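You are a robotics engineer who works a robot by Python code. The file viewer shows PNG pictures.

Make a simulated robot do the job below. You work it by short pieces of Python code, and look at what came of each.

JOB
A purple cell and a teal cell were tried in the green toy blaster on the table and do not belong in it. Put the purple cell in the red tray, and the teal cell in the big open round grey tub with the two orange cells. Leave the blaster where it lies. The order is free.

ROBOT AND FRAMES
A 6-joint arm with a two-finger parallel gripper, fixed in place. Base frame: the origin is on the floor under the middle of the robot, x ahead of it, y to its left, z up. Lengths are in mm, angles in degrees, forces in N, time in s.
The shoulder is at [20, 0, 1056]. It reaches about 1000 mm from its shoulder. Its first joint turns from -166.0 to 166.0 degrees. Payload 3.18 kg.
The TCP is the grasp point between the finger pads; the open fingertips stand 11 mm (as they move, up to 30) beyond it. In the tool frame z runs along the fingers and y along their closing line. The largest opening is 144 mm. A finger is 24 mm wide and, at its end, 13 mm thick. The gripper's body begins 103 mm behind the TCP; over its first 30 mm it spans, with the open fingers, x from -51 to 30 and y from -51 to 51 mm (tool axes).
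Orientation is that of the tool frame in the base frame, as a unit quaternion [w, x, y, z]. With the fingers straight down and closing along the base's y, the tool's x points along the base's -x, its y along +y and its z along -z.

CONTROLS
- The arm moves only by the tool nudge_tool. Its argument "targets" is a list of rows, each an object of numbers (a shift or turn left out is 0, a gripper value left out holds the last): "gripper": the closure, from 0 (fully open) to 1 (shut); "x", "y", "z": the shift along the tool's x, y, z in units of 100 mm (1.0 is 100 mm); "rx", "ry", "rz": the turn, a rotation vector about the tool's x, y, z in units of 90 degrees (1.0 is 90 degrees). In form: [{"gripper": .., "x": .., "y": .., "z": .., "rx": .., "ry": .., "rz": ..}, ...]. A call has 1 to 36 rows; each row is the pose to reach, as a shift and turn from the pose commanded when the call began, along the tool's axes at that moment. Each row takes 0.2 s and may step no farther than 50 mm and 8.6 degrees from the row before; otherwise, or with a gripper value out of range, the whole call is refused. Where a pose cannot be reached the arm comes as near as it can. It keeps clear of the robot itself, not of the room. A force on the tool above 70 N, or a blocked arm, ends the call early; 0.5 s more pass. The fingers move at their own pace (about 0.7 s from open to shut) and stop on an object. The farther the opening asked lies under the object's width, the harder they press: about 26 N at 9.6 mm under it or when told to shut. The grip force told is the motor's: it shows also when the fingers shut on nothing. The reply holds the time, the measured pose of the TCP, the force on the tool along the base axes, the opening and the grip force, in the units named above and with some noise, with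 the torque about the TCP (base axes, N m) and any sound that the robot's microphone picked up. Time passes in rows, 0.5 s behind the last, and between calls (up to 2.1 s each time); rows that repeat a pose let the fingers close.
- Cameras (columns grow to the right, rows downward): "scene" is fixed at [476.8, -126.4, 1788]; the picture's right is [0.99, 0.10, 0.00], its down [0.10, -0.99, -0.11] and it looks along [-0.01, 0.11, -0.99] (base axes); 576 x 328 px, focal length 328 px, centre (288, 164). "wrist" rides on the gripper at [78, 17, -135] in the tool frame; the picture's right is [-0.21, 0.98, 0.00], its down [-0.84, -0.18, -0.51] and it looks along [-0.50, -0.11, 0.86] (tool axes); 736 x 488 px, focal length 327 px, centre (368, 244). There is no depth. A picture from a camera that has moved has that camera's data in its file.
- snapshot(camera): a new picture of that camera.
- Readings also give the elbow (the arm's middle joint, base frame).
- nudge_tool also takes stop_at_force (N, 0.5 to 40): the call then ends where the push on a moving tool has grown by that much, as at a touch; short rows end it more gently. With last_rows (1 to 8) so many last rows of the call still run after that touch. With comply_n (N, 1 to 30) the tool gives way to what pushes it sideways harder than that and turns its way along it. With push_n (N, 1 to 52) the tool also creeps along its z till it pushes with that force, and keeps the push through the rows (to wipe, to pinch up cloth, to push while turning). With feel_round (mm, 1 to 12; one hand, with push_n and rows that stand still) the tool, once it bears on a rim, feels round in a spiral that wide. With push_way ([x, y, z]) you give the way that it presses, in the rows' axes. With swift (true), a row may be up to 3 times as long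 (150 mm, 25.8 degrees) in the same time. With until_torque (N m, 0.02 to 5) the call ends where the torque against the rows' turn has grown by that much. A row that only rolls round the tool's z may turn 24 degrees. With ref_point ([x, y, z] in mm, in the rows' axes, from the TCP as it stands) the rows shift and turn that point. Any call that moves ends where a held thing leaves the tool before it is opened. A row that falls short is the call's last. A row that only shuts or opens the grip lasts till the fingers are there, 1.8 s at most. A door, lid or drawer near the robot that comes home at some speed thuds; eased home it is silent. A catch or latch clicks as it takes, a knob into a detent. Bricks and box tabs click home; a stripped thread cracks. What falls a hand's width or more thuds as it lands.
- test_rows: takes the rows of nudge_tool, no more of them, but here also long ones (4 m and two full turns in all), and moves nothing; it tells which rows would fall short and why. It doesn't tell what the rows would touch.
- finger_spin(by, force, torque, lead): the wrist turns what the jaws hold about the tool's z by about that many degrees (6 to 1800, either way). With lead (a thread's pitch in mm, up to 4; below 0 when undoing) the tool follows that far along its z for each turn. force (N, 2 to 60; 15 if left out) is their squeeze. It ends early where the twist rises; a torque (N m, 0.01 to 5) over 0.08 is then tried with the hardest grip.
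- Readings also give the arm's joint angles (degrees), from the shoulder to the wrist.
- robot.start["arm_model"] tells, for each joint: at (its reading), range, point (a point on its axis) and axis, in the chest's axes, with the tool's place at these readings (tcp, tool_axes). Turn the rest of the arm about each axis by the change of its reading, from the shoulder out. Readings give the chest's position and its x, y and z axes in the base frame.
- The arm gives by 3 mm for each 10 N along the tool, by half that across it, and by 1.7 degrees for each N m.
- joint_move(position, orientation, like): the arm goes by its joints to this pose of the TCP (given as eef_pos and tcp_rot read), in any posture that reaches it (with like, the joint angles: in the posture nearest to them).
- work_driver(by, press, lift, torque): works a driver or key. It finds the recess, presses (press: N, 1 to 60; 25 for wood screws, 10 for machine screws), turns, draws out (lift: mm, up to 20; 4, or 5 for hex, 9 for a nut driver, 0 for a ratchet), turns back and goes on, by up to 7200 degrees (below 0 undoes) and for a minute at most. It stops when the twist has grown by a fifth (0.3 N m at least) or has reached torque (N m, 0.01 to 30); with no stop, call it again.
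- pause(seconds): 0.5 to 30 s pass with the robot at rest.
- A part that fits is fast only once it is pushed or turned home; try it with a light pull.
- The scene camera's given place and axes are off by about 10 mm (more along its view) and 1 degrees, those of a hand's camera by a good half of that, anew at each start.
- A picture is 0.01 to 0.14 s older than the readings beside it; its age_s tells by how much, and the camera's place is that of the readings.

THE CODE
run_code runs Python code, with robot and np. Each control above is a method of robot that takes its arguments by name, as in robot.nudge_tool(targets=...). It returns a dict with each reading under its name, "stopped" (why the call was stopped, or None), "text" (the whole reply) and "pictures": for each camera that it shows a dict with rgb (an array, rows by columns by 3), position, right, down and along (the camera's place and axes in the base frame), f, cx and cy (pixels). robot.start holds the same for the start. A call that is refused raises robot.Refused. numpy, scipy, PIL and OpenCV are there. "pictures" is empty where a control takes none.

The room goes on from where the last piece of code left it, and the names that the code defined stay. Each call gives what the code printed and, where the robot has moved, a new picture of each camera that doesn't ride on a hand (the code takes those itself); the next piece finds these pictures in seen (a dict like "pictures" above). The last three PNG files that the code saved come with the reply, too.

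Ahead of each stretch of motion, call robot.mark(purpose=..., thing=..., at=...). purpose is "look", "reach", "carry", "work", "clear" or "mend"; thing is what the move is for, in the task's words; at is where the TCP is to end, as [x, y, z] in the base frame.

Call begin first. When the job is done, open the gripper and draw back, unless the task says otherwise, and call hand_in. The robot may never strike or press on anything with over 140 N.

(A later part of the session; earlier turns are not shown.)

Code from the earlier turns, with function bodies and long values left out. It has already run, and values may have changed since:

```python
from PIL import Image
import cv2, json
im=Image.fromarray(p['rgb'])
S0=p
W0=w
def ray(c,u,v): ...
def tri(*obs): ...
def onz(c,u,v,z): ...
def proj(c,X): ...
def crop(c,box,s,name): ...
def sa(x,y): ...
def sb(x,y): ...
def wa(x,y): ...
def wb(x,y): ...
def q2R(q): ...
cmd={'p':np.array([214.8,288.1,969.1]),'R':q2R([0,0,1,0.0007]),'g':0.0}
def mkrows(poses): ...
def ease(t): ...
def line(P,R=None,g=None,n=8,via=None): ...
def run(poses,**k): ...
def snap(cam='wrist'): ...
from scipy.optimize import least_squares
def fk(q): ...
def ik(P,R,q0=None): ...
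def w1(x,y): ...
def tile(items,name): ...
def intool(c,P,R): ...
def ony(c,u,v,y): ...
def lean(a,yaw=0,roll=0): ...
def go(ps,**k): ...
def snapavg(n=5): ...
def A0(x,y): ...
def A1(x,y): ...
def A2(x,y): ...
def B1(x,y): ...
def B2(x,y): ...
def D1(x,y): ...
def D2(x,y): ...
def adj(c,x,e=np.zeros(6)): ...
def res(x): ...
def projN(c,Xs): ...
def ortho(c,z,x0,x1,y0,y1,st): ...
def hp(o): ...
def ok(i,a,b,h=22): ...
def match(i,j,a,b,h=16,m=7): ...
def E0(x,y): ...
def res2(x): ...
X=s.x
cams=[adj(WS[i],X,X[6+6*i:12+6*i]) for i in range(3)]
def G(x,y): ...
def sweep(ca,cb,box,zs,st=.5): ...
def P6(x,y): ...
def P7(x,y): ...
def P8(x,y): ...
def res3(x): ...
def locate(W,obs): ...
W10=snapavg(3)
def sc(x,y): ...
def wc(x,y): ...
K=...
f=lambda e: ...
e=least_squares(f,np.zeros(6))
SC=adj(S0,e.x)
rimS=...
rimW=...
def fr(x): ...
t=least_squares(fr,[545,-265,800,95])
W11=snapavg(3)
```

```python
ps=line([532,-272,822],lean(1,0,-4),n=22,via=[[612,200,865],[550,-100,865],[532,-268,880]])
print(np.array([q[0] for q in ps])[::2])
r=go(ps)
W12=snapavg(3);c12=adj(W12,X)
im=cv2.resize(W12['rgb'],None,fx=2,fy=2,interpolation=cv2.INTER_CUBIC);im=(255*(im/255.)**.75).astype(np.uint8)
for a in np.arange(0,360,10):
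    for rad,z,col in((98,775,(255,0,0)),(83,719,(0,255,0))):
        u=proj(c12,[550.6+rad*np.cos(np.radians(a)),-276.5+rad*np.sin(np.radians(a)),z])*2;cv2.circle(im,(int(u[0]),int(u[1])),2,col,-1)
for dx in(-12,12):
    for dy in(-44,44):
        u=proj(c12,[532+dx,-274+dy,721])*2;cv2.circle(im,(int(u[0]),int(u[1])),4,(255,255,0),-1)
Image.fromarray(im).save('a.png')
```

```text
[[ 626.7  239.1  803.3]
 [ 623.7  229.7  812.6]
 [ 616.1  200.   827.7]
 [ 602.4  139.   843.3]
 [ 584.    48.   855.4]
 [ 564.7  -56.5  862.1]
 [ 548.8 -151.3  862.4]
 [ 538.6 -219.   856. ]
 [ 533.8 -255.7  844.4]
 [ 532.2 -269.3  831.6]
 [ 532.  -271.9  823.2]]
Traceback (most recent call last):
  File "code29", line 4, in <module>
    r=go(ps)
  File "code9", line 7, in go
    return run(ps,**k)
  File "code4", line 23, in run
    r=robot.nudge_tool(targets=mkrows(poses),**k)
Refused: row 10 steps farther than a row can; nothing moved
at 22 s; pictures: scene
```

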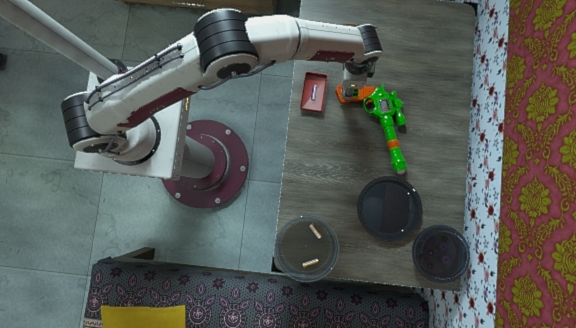

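```python
ps=line([532,-272,822],lean(1,0,-4),n=23,via=[[610,160,860],[555,-50,865],[532,-245,875]])
print(np.linalg.norm(np.diff([q[0] for q in ps],axis=0),axis=1))
r=go(ps)
W12=snapavg(3);c12=adj(W12,X)
im=cv2.resize(W12['rgb'],None,fx=2,fy=2,interpolation=cv2.INTER_CUBIC);im=(255*(im/255.)**.75).astype(np.uint8)
for a in np.arange(0,360,10):
    for rad,z,col in((98,775,(255,0,0)),(83,719,(0,255,0))):
        u=proj(c12,[550.6+rad*np.cos(np.radians(a)),-276.5+rad*np.sin(np.radians(a)),z])*2;cv2.circle(im,(int(u[0]),int(u[1])),2,col,-1)
for dx in(-12,12):
    for dy in(-44,44):
        u=proj(c12,[532+dx,-274+dy,721])*2;cv2.circle(im,(int(u[0]),int(u[1])),4,(255,255,0),-1)
Image.fromarray(im).save('a.png')
```

```text
[ 5.7  9.8 14.4 19.5 25.  30.6 36.1 40.8 44.2 46.  45.9 43.8 40.  34.9
 29.  22.9 17.3 12.5  8.7  5.8  3.4  1.1]
time: 27.4
eef_pos: [531.5, -270.8, 821.7]
tcp_rot: [0.008, -0.001, 0.999, -0.038]
ft_force: [0.6, -0.6, -0.7]
torque: [-0.01, 0.04, -0.02]
width: 51.5
grip_force: 24.0
joint angles: [26.3, 45.2, 0.0, 91.3, -5.4, 40.8, -22.4]
elbow: [294.3, -136.8, 1305.6]
joints allow a turn about the tool's z of: [190.0, -150.0]
chest position: [-0.2, 0.1, 1055.8]
chest axes: [[1.0, 0.0, 0.0], [0.0, 1.0, 0.0], [0.0, 0.0, 1.0]]
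at 27 s; pictures: scene, a.png
```

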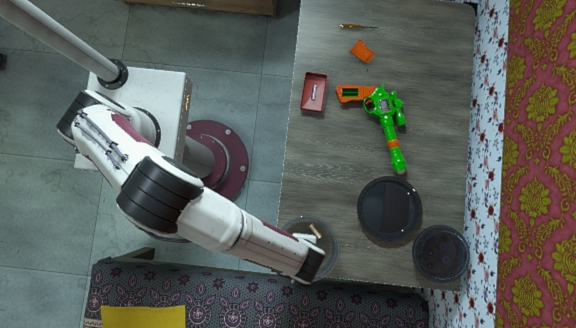

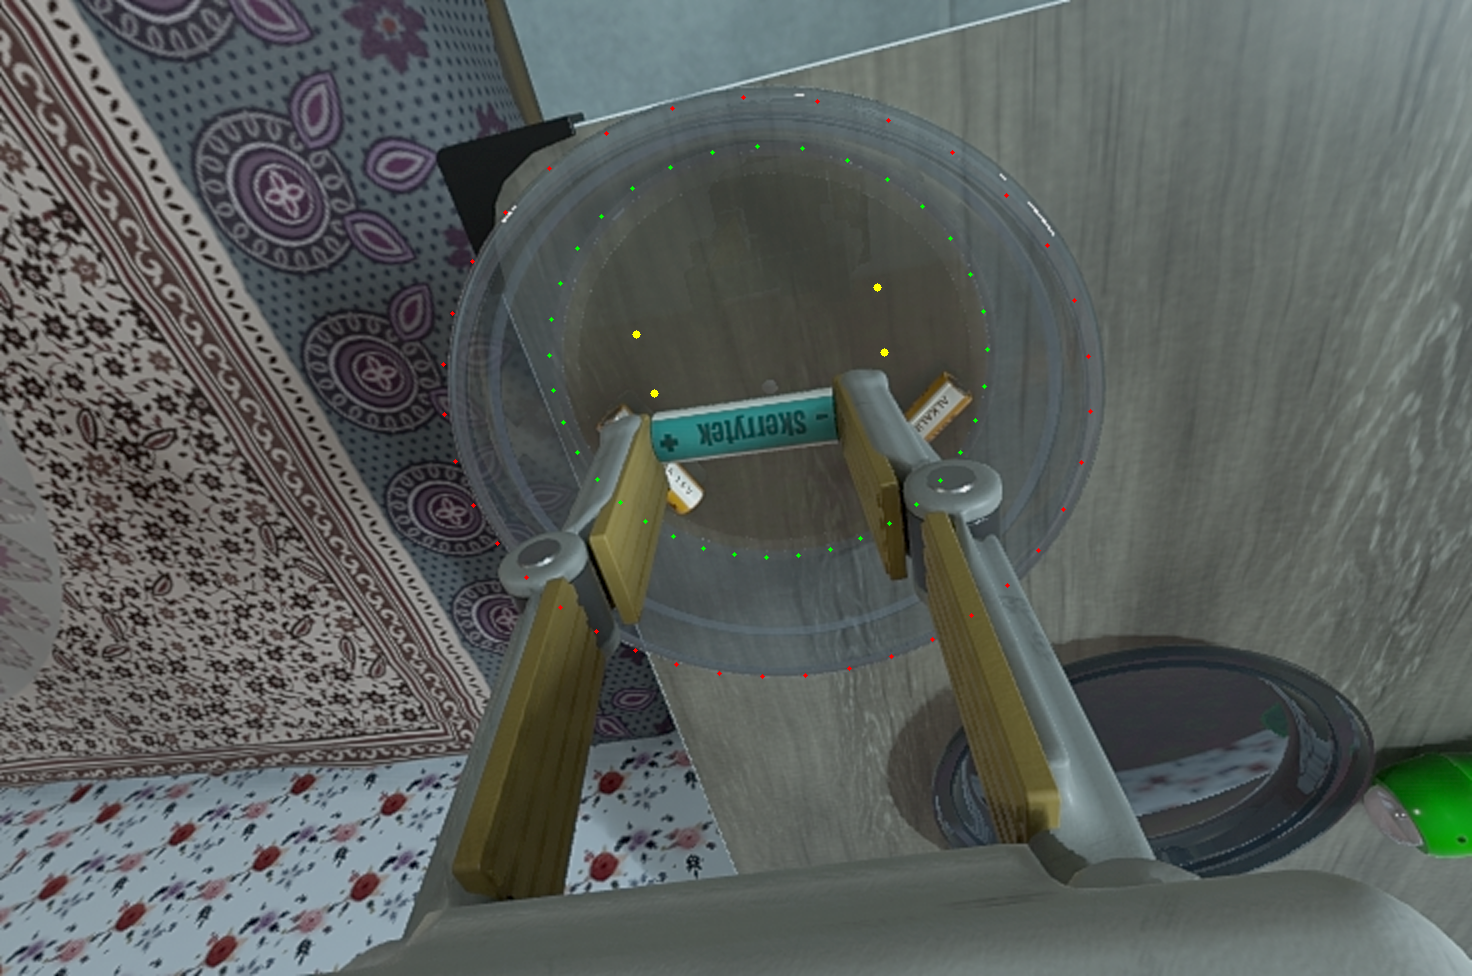

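```python
r=go(line([530,-269,768],n=6))
P=cmd['p'].copy()
if r['stopped'] is None:
    r=go([(P-[0,0,d],cmd['R'],cmd['g']) for d in (2.5,5,7,9,10.5,12,13.5,15)],stop_at_force=3.5);print(r['stopped'])
W13=snapavg(3);tile([(W13,(180,60,580,360),3)],'a.png')
```

```text
time: 29.0
eef_pos: [529.8, -268.5, 768.1]
tcp_rot: [0.008, 0.0, 0.999, -0.038]
ft_force: [-0.7, 0.3, -0.3]
torque: [0.01, -0.02, 0.0]
width: 51.5
grip_force: 24.4
joint angles: [26.2, 50.6, 0.0, 91.8, -6.1, 35.0, -21.3]
elbow: [312.9, -144.0, 1277.6]
joints allow a turn about the tool's z of: [190.0, -150.0]
chest position: [-0.2, 0.1, 1055.8]
chest axes: [[1.0, 0.0, 0.0], [0.0, 1.0, 0.0], [0.0, 0.0, 1.0]]
time: 31.5
eef_pos: [527.1, -268.7, 755.0]
tcp_rot: [0.008, -0.001, 0.999, -0.038]
ft_force: [-0.2, -0.3, 0.8]
torque: [-0.03, 0.01, 0.03]
width: 51.5
grip_force: 23.9
joint angles: [26.2, 51.8, 0.0, 92.1, -6.4, 33.4, -21.0]
elbow: [320.2, -148.5, 1267.5]
joints allow a turn about the tool's z of: [190.0, -150.0]
chest position: [-0.2, 0.1, 1055.8]
chest axes: [[1.0, 0.0, 0.0], [0.0, 1.0, 0.0], [0.0, 0.0, 1.0]]
stopped in row 8: the force on the tool changed by as much as was asked; the commanded pose now lies on the row's line, as far along as the tool got
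stopped in row 8: the force on the tool changed by as much as was asked; the commanded pose now lies on the row's line, as far along as the tool got
at 31 s; pictures: scene, a.png
```

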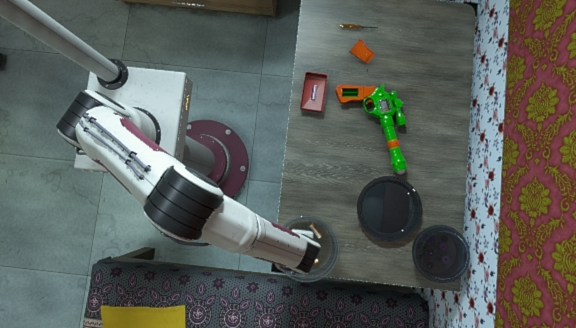

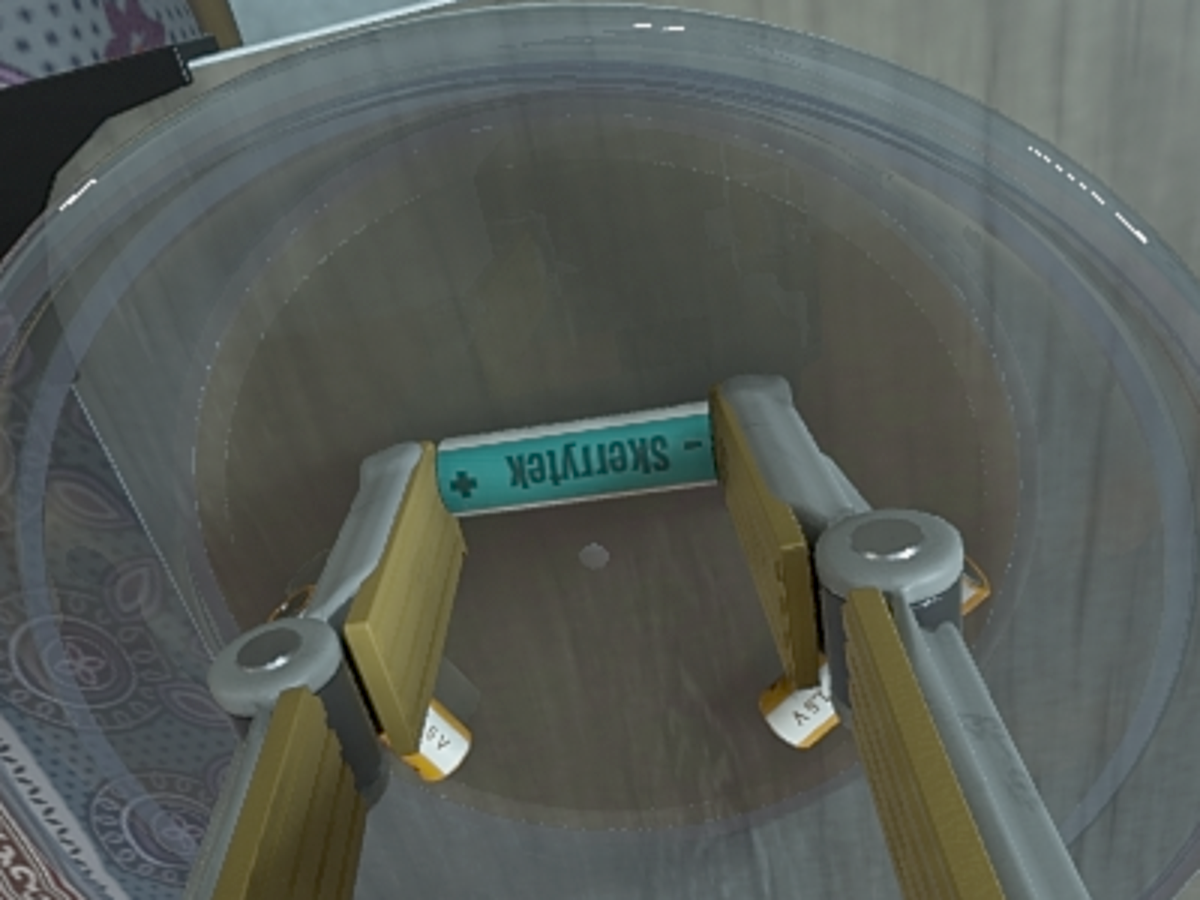

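```python
P=cmd['p'].copy();R=cmd['R'];T=np.array([505,-258,895.])
robot.mark(purpose='clear',thing='teal cell',at=T.tolist())
pre=[(P,R,0.64),(P,R,0.58),(P,R,0.55)]
sv=dict(cmd);cmd.update(g=0.55);up=line(T,R,n=10,via=[P+[0,3,90]]);cmd.update(sv)
up=[(a,b,0.55 if a[2]<820 else 0.55-0.35*(a[2]-820)/75) for a,b,g in up]
r=go(pre+up)
W14=snapavg(2);tile([(W14,(0,0,736,488),2)],'a.png')
SE=snap('scene');tile([(S0,(270,0,490,300),3),(SE,(270,0,490,300),3)],'b.png')
```

```text
time: 35.0
eef_pos: [507.8, -259.3, 894.1]
tcp_rot: [0.008, -0.001, 0.999, -0.038]
ft_force: [-0.2, -0.4, 0.1]
torque: [-0.02, 0.05, 0.02]
width: 115.8
grip_force: 0.0
joint angles: [26.3, 35.9, 0.0, 95.4, -4.8, 46.1, -23.1]
elbow: [252.0, -114.2, 1351.9]
joints allow a turn about the tool's z of: [190.0, -150.0]
chest position: [-0.2, 0.1, 1055.8]
chest axes: [[1.0, 0.0, 0.0], [0.0, 1.0, 0.0], [0.0, 0.0, 1.0]]
at 35 s; pictures: scene, a.png, b.png
```

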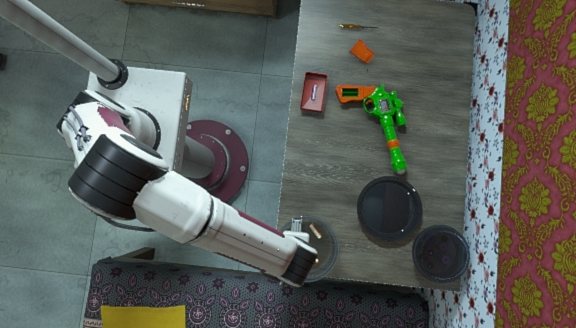

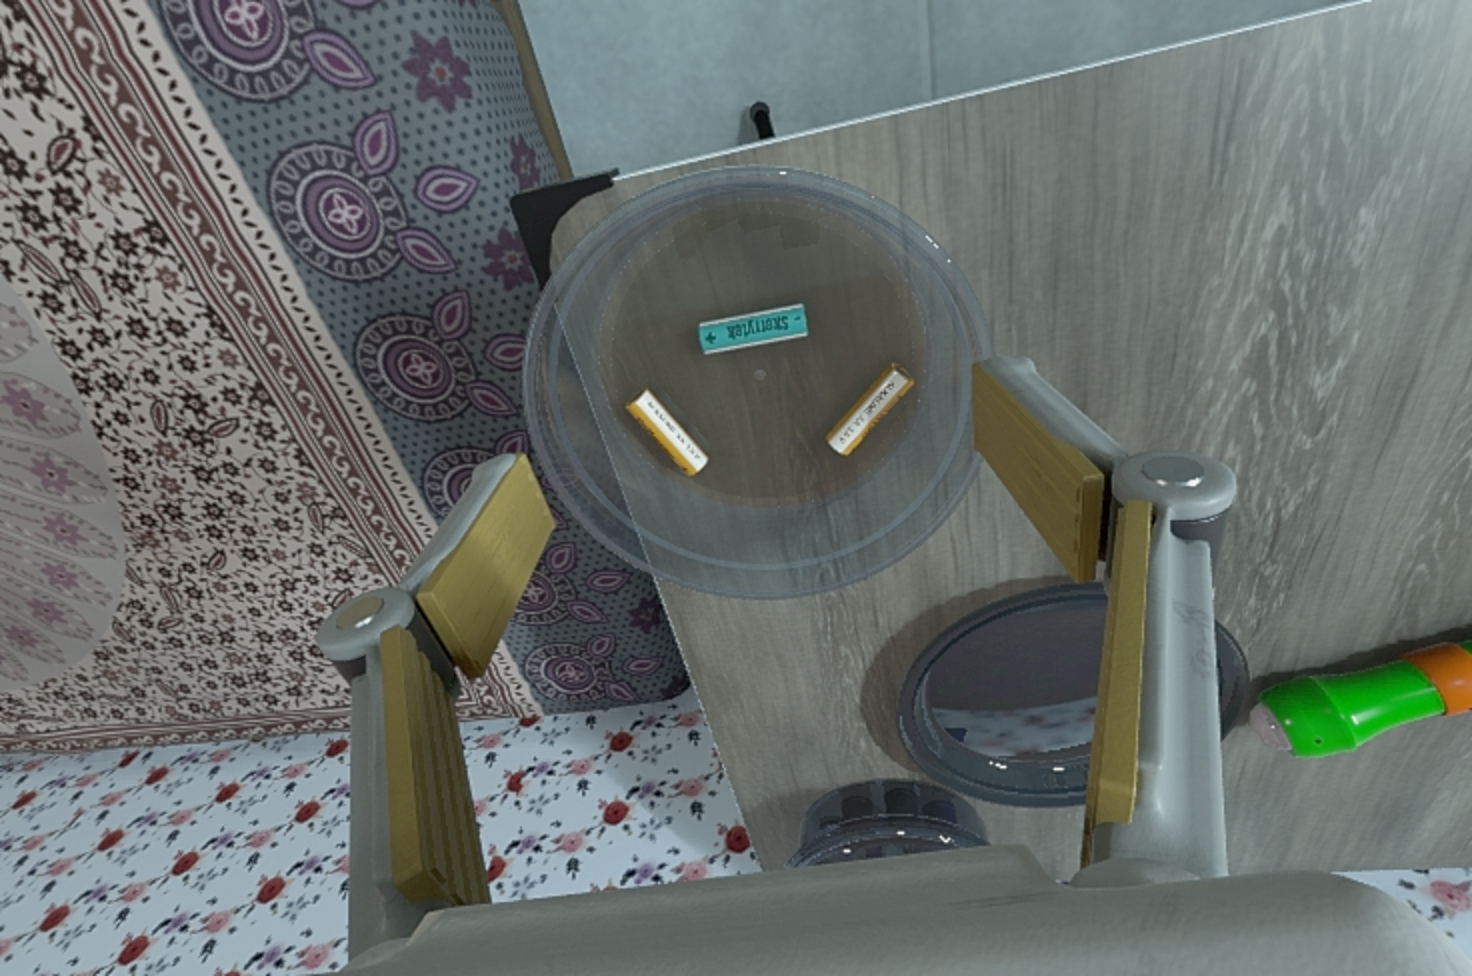

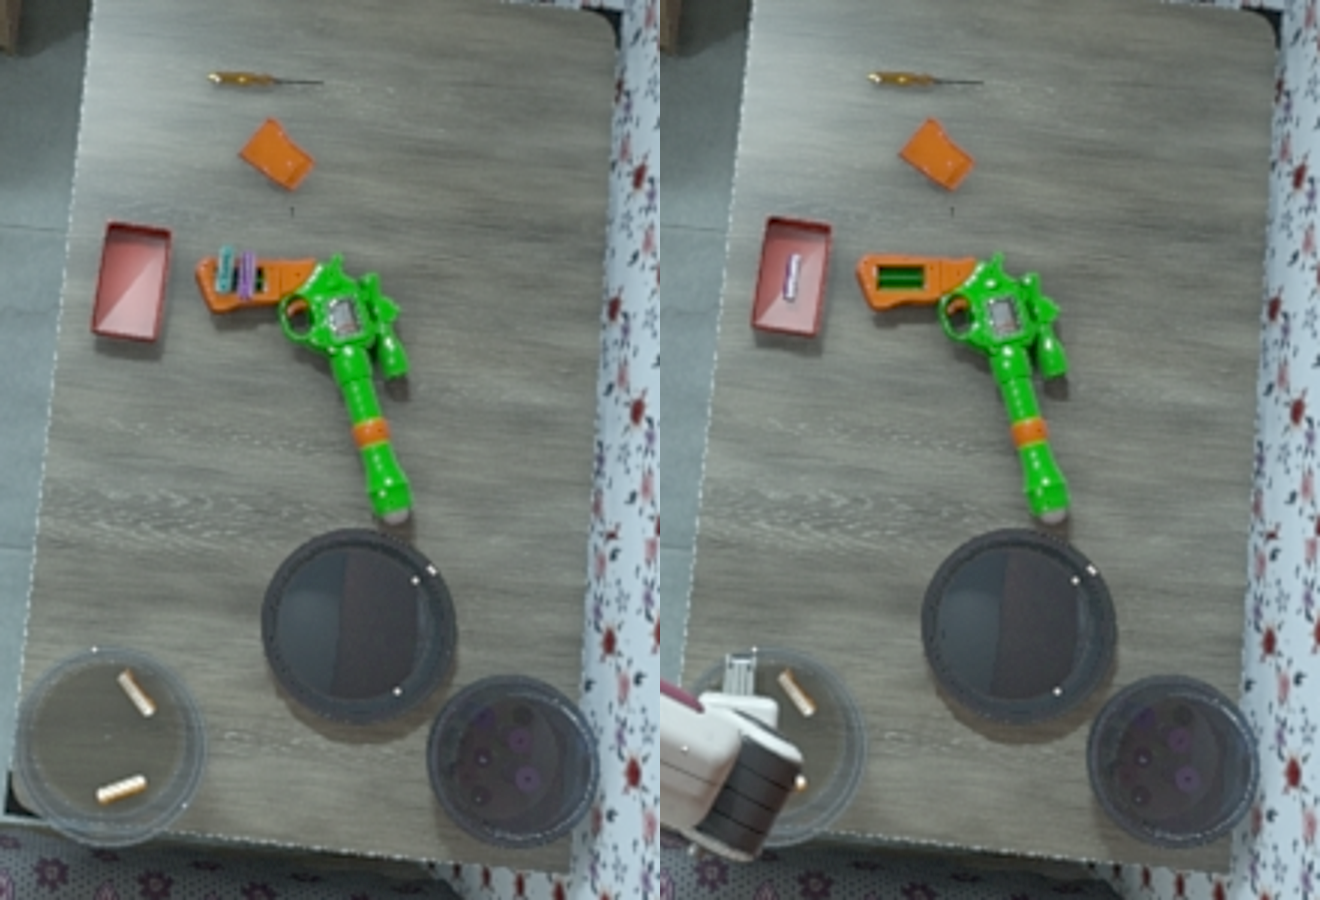

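Request:
hand_in()

```text
Handed in.
```

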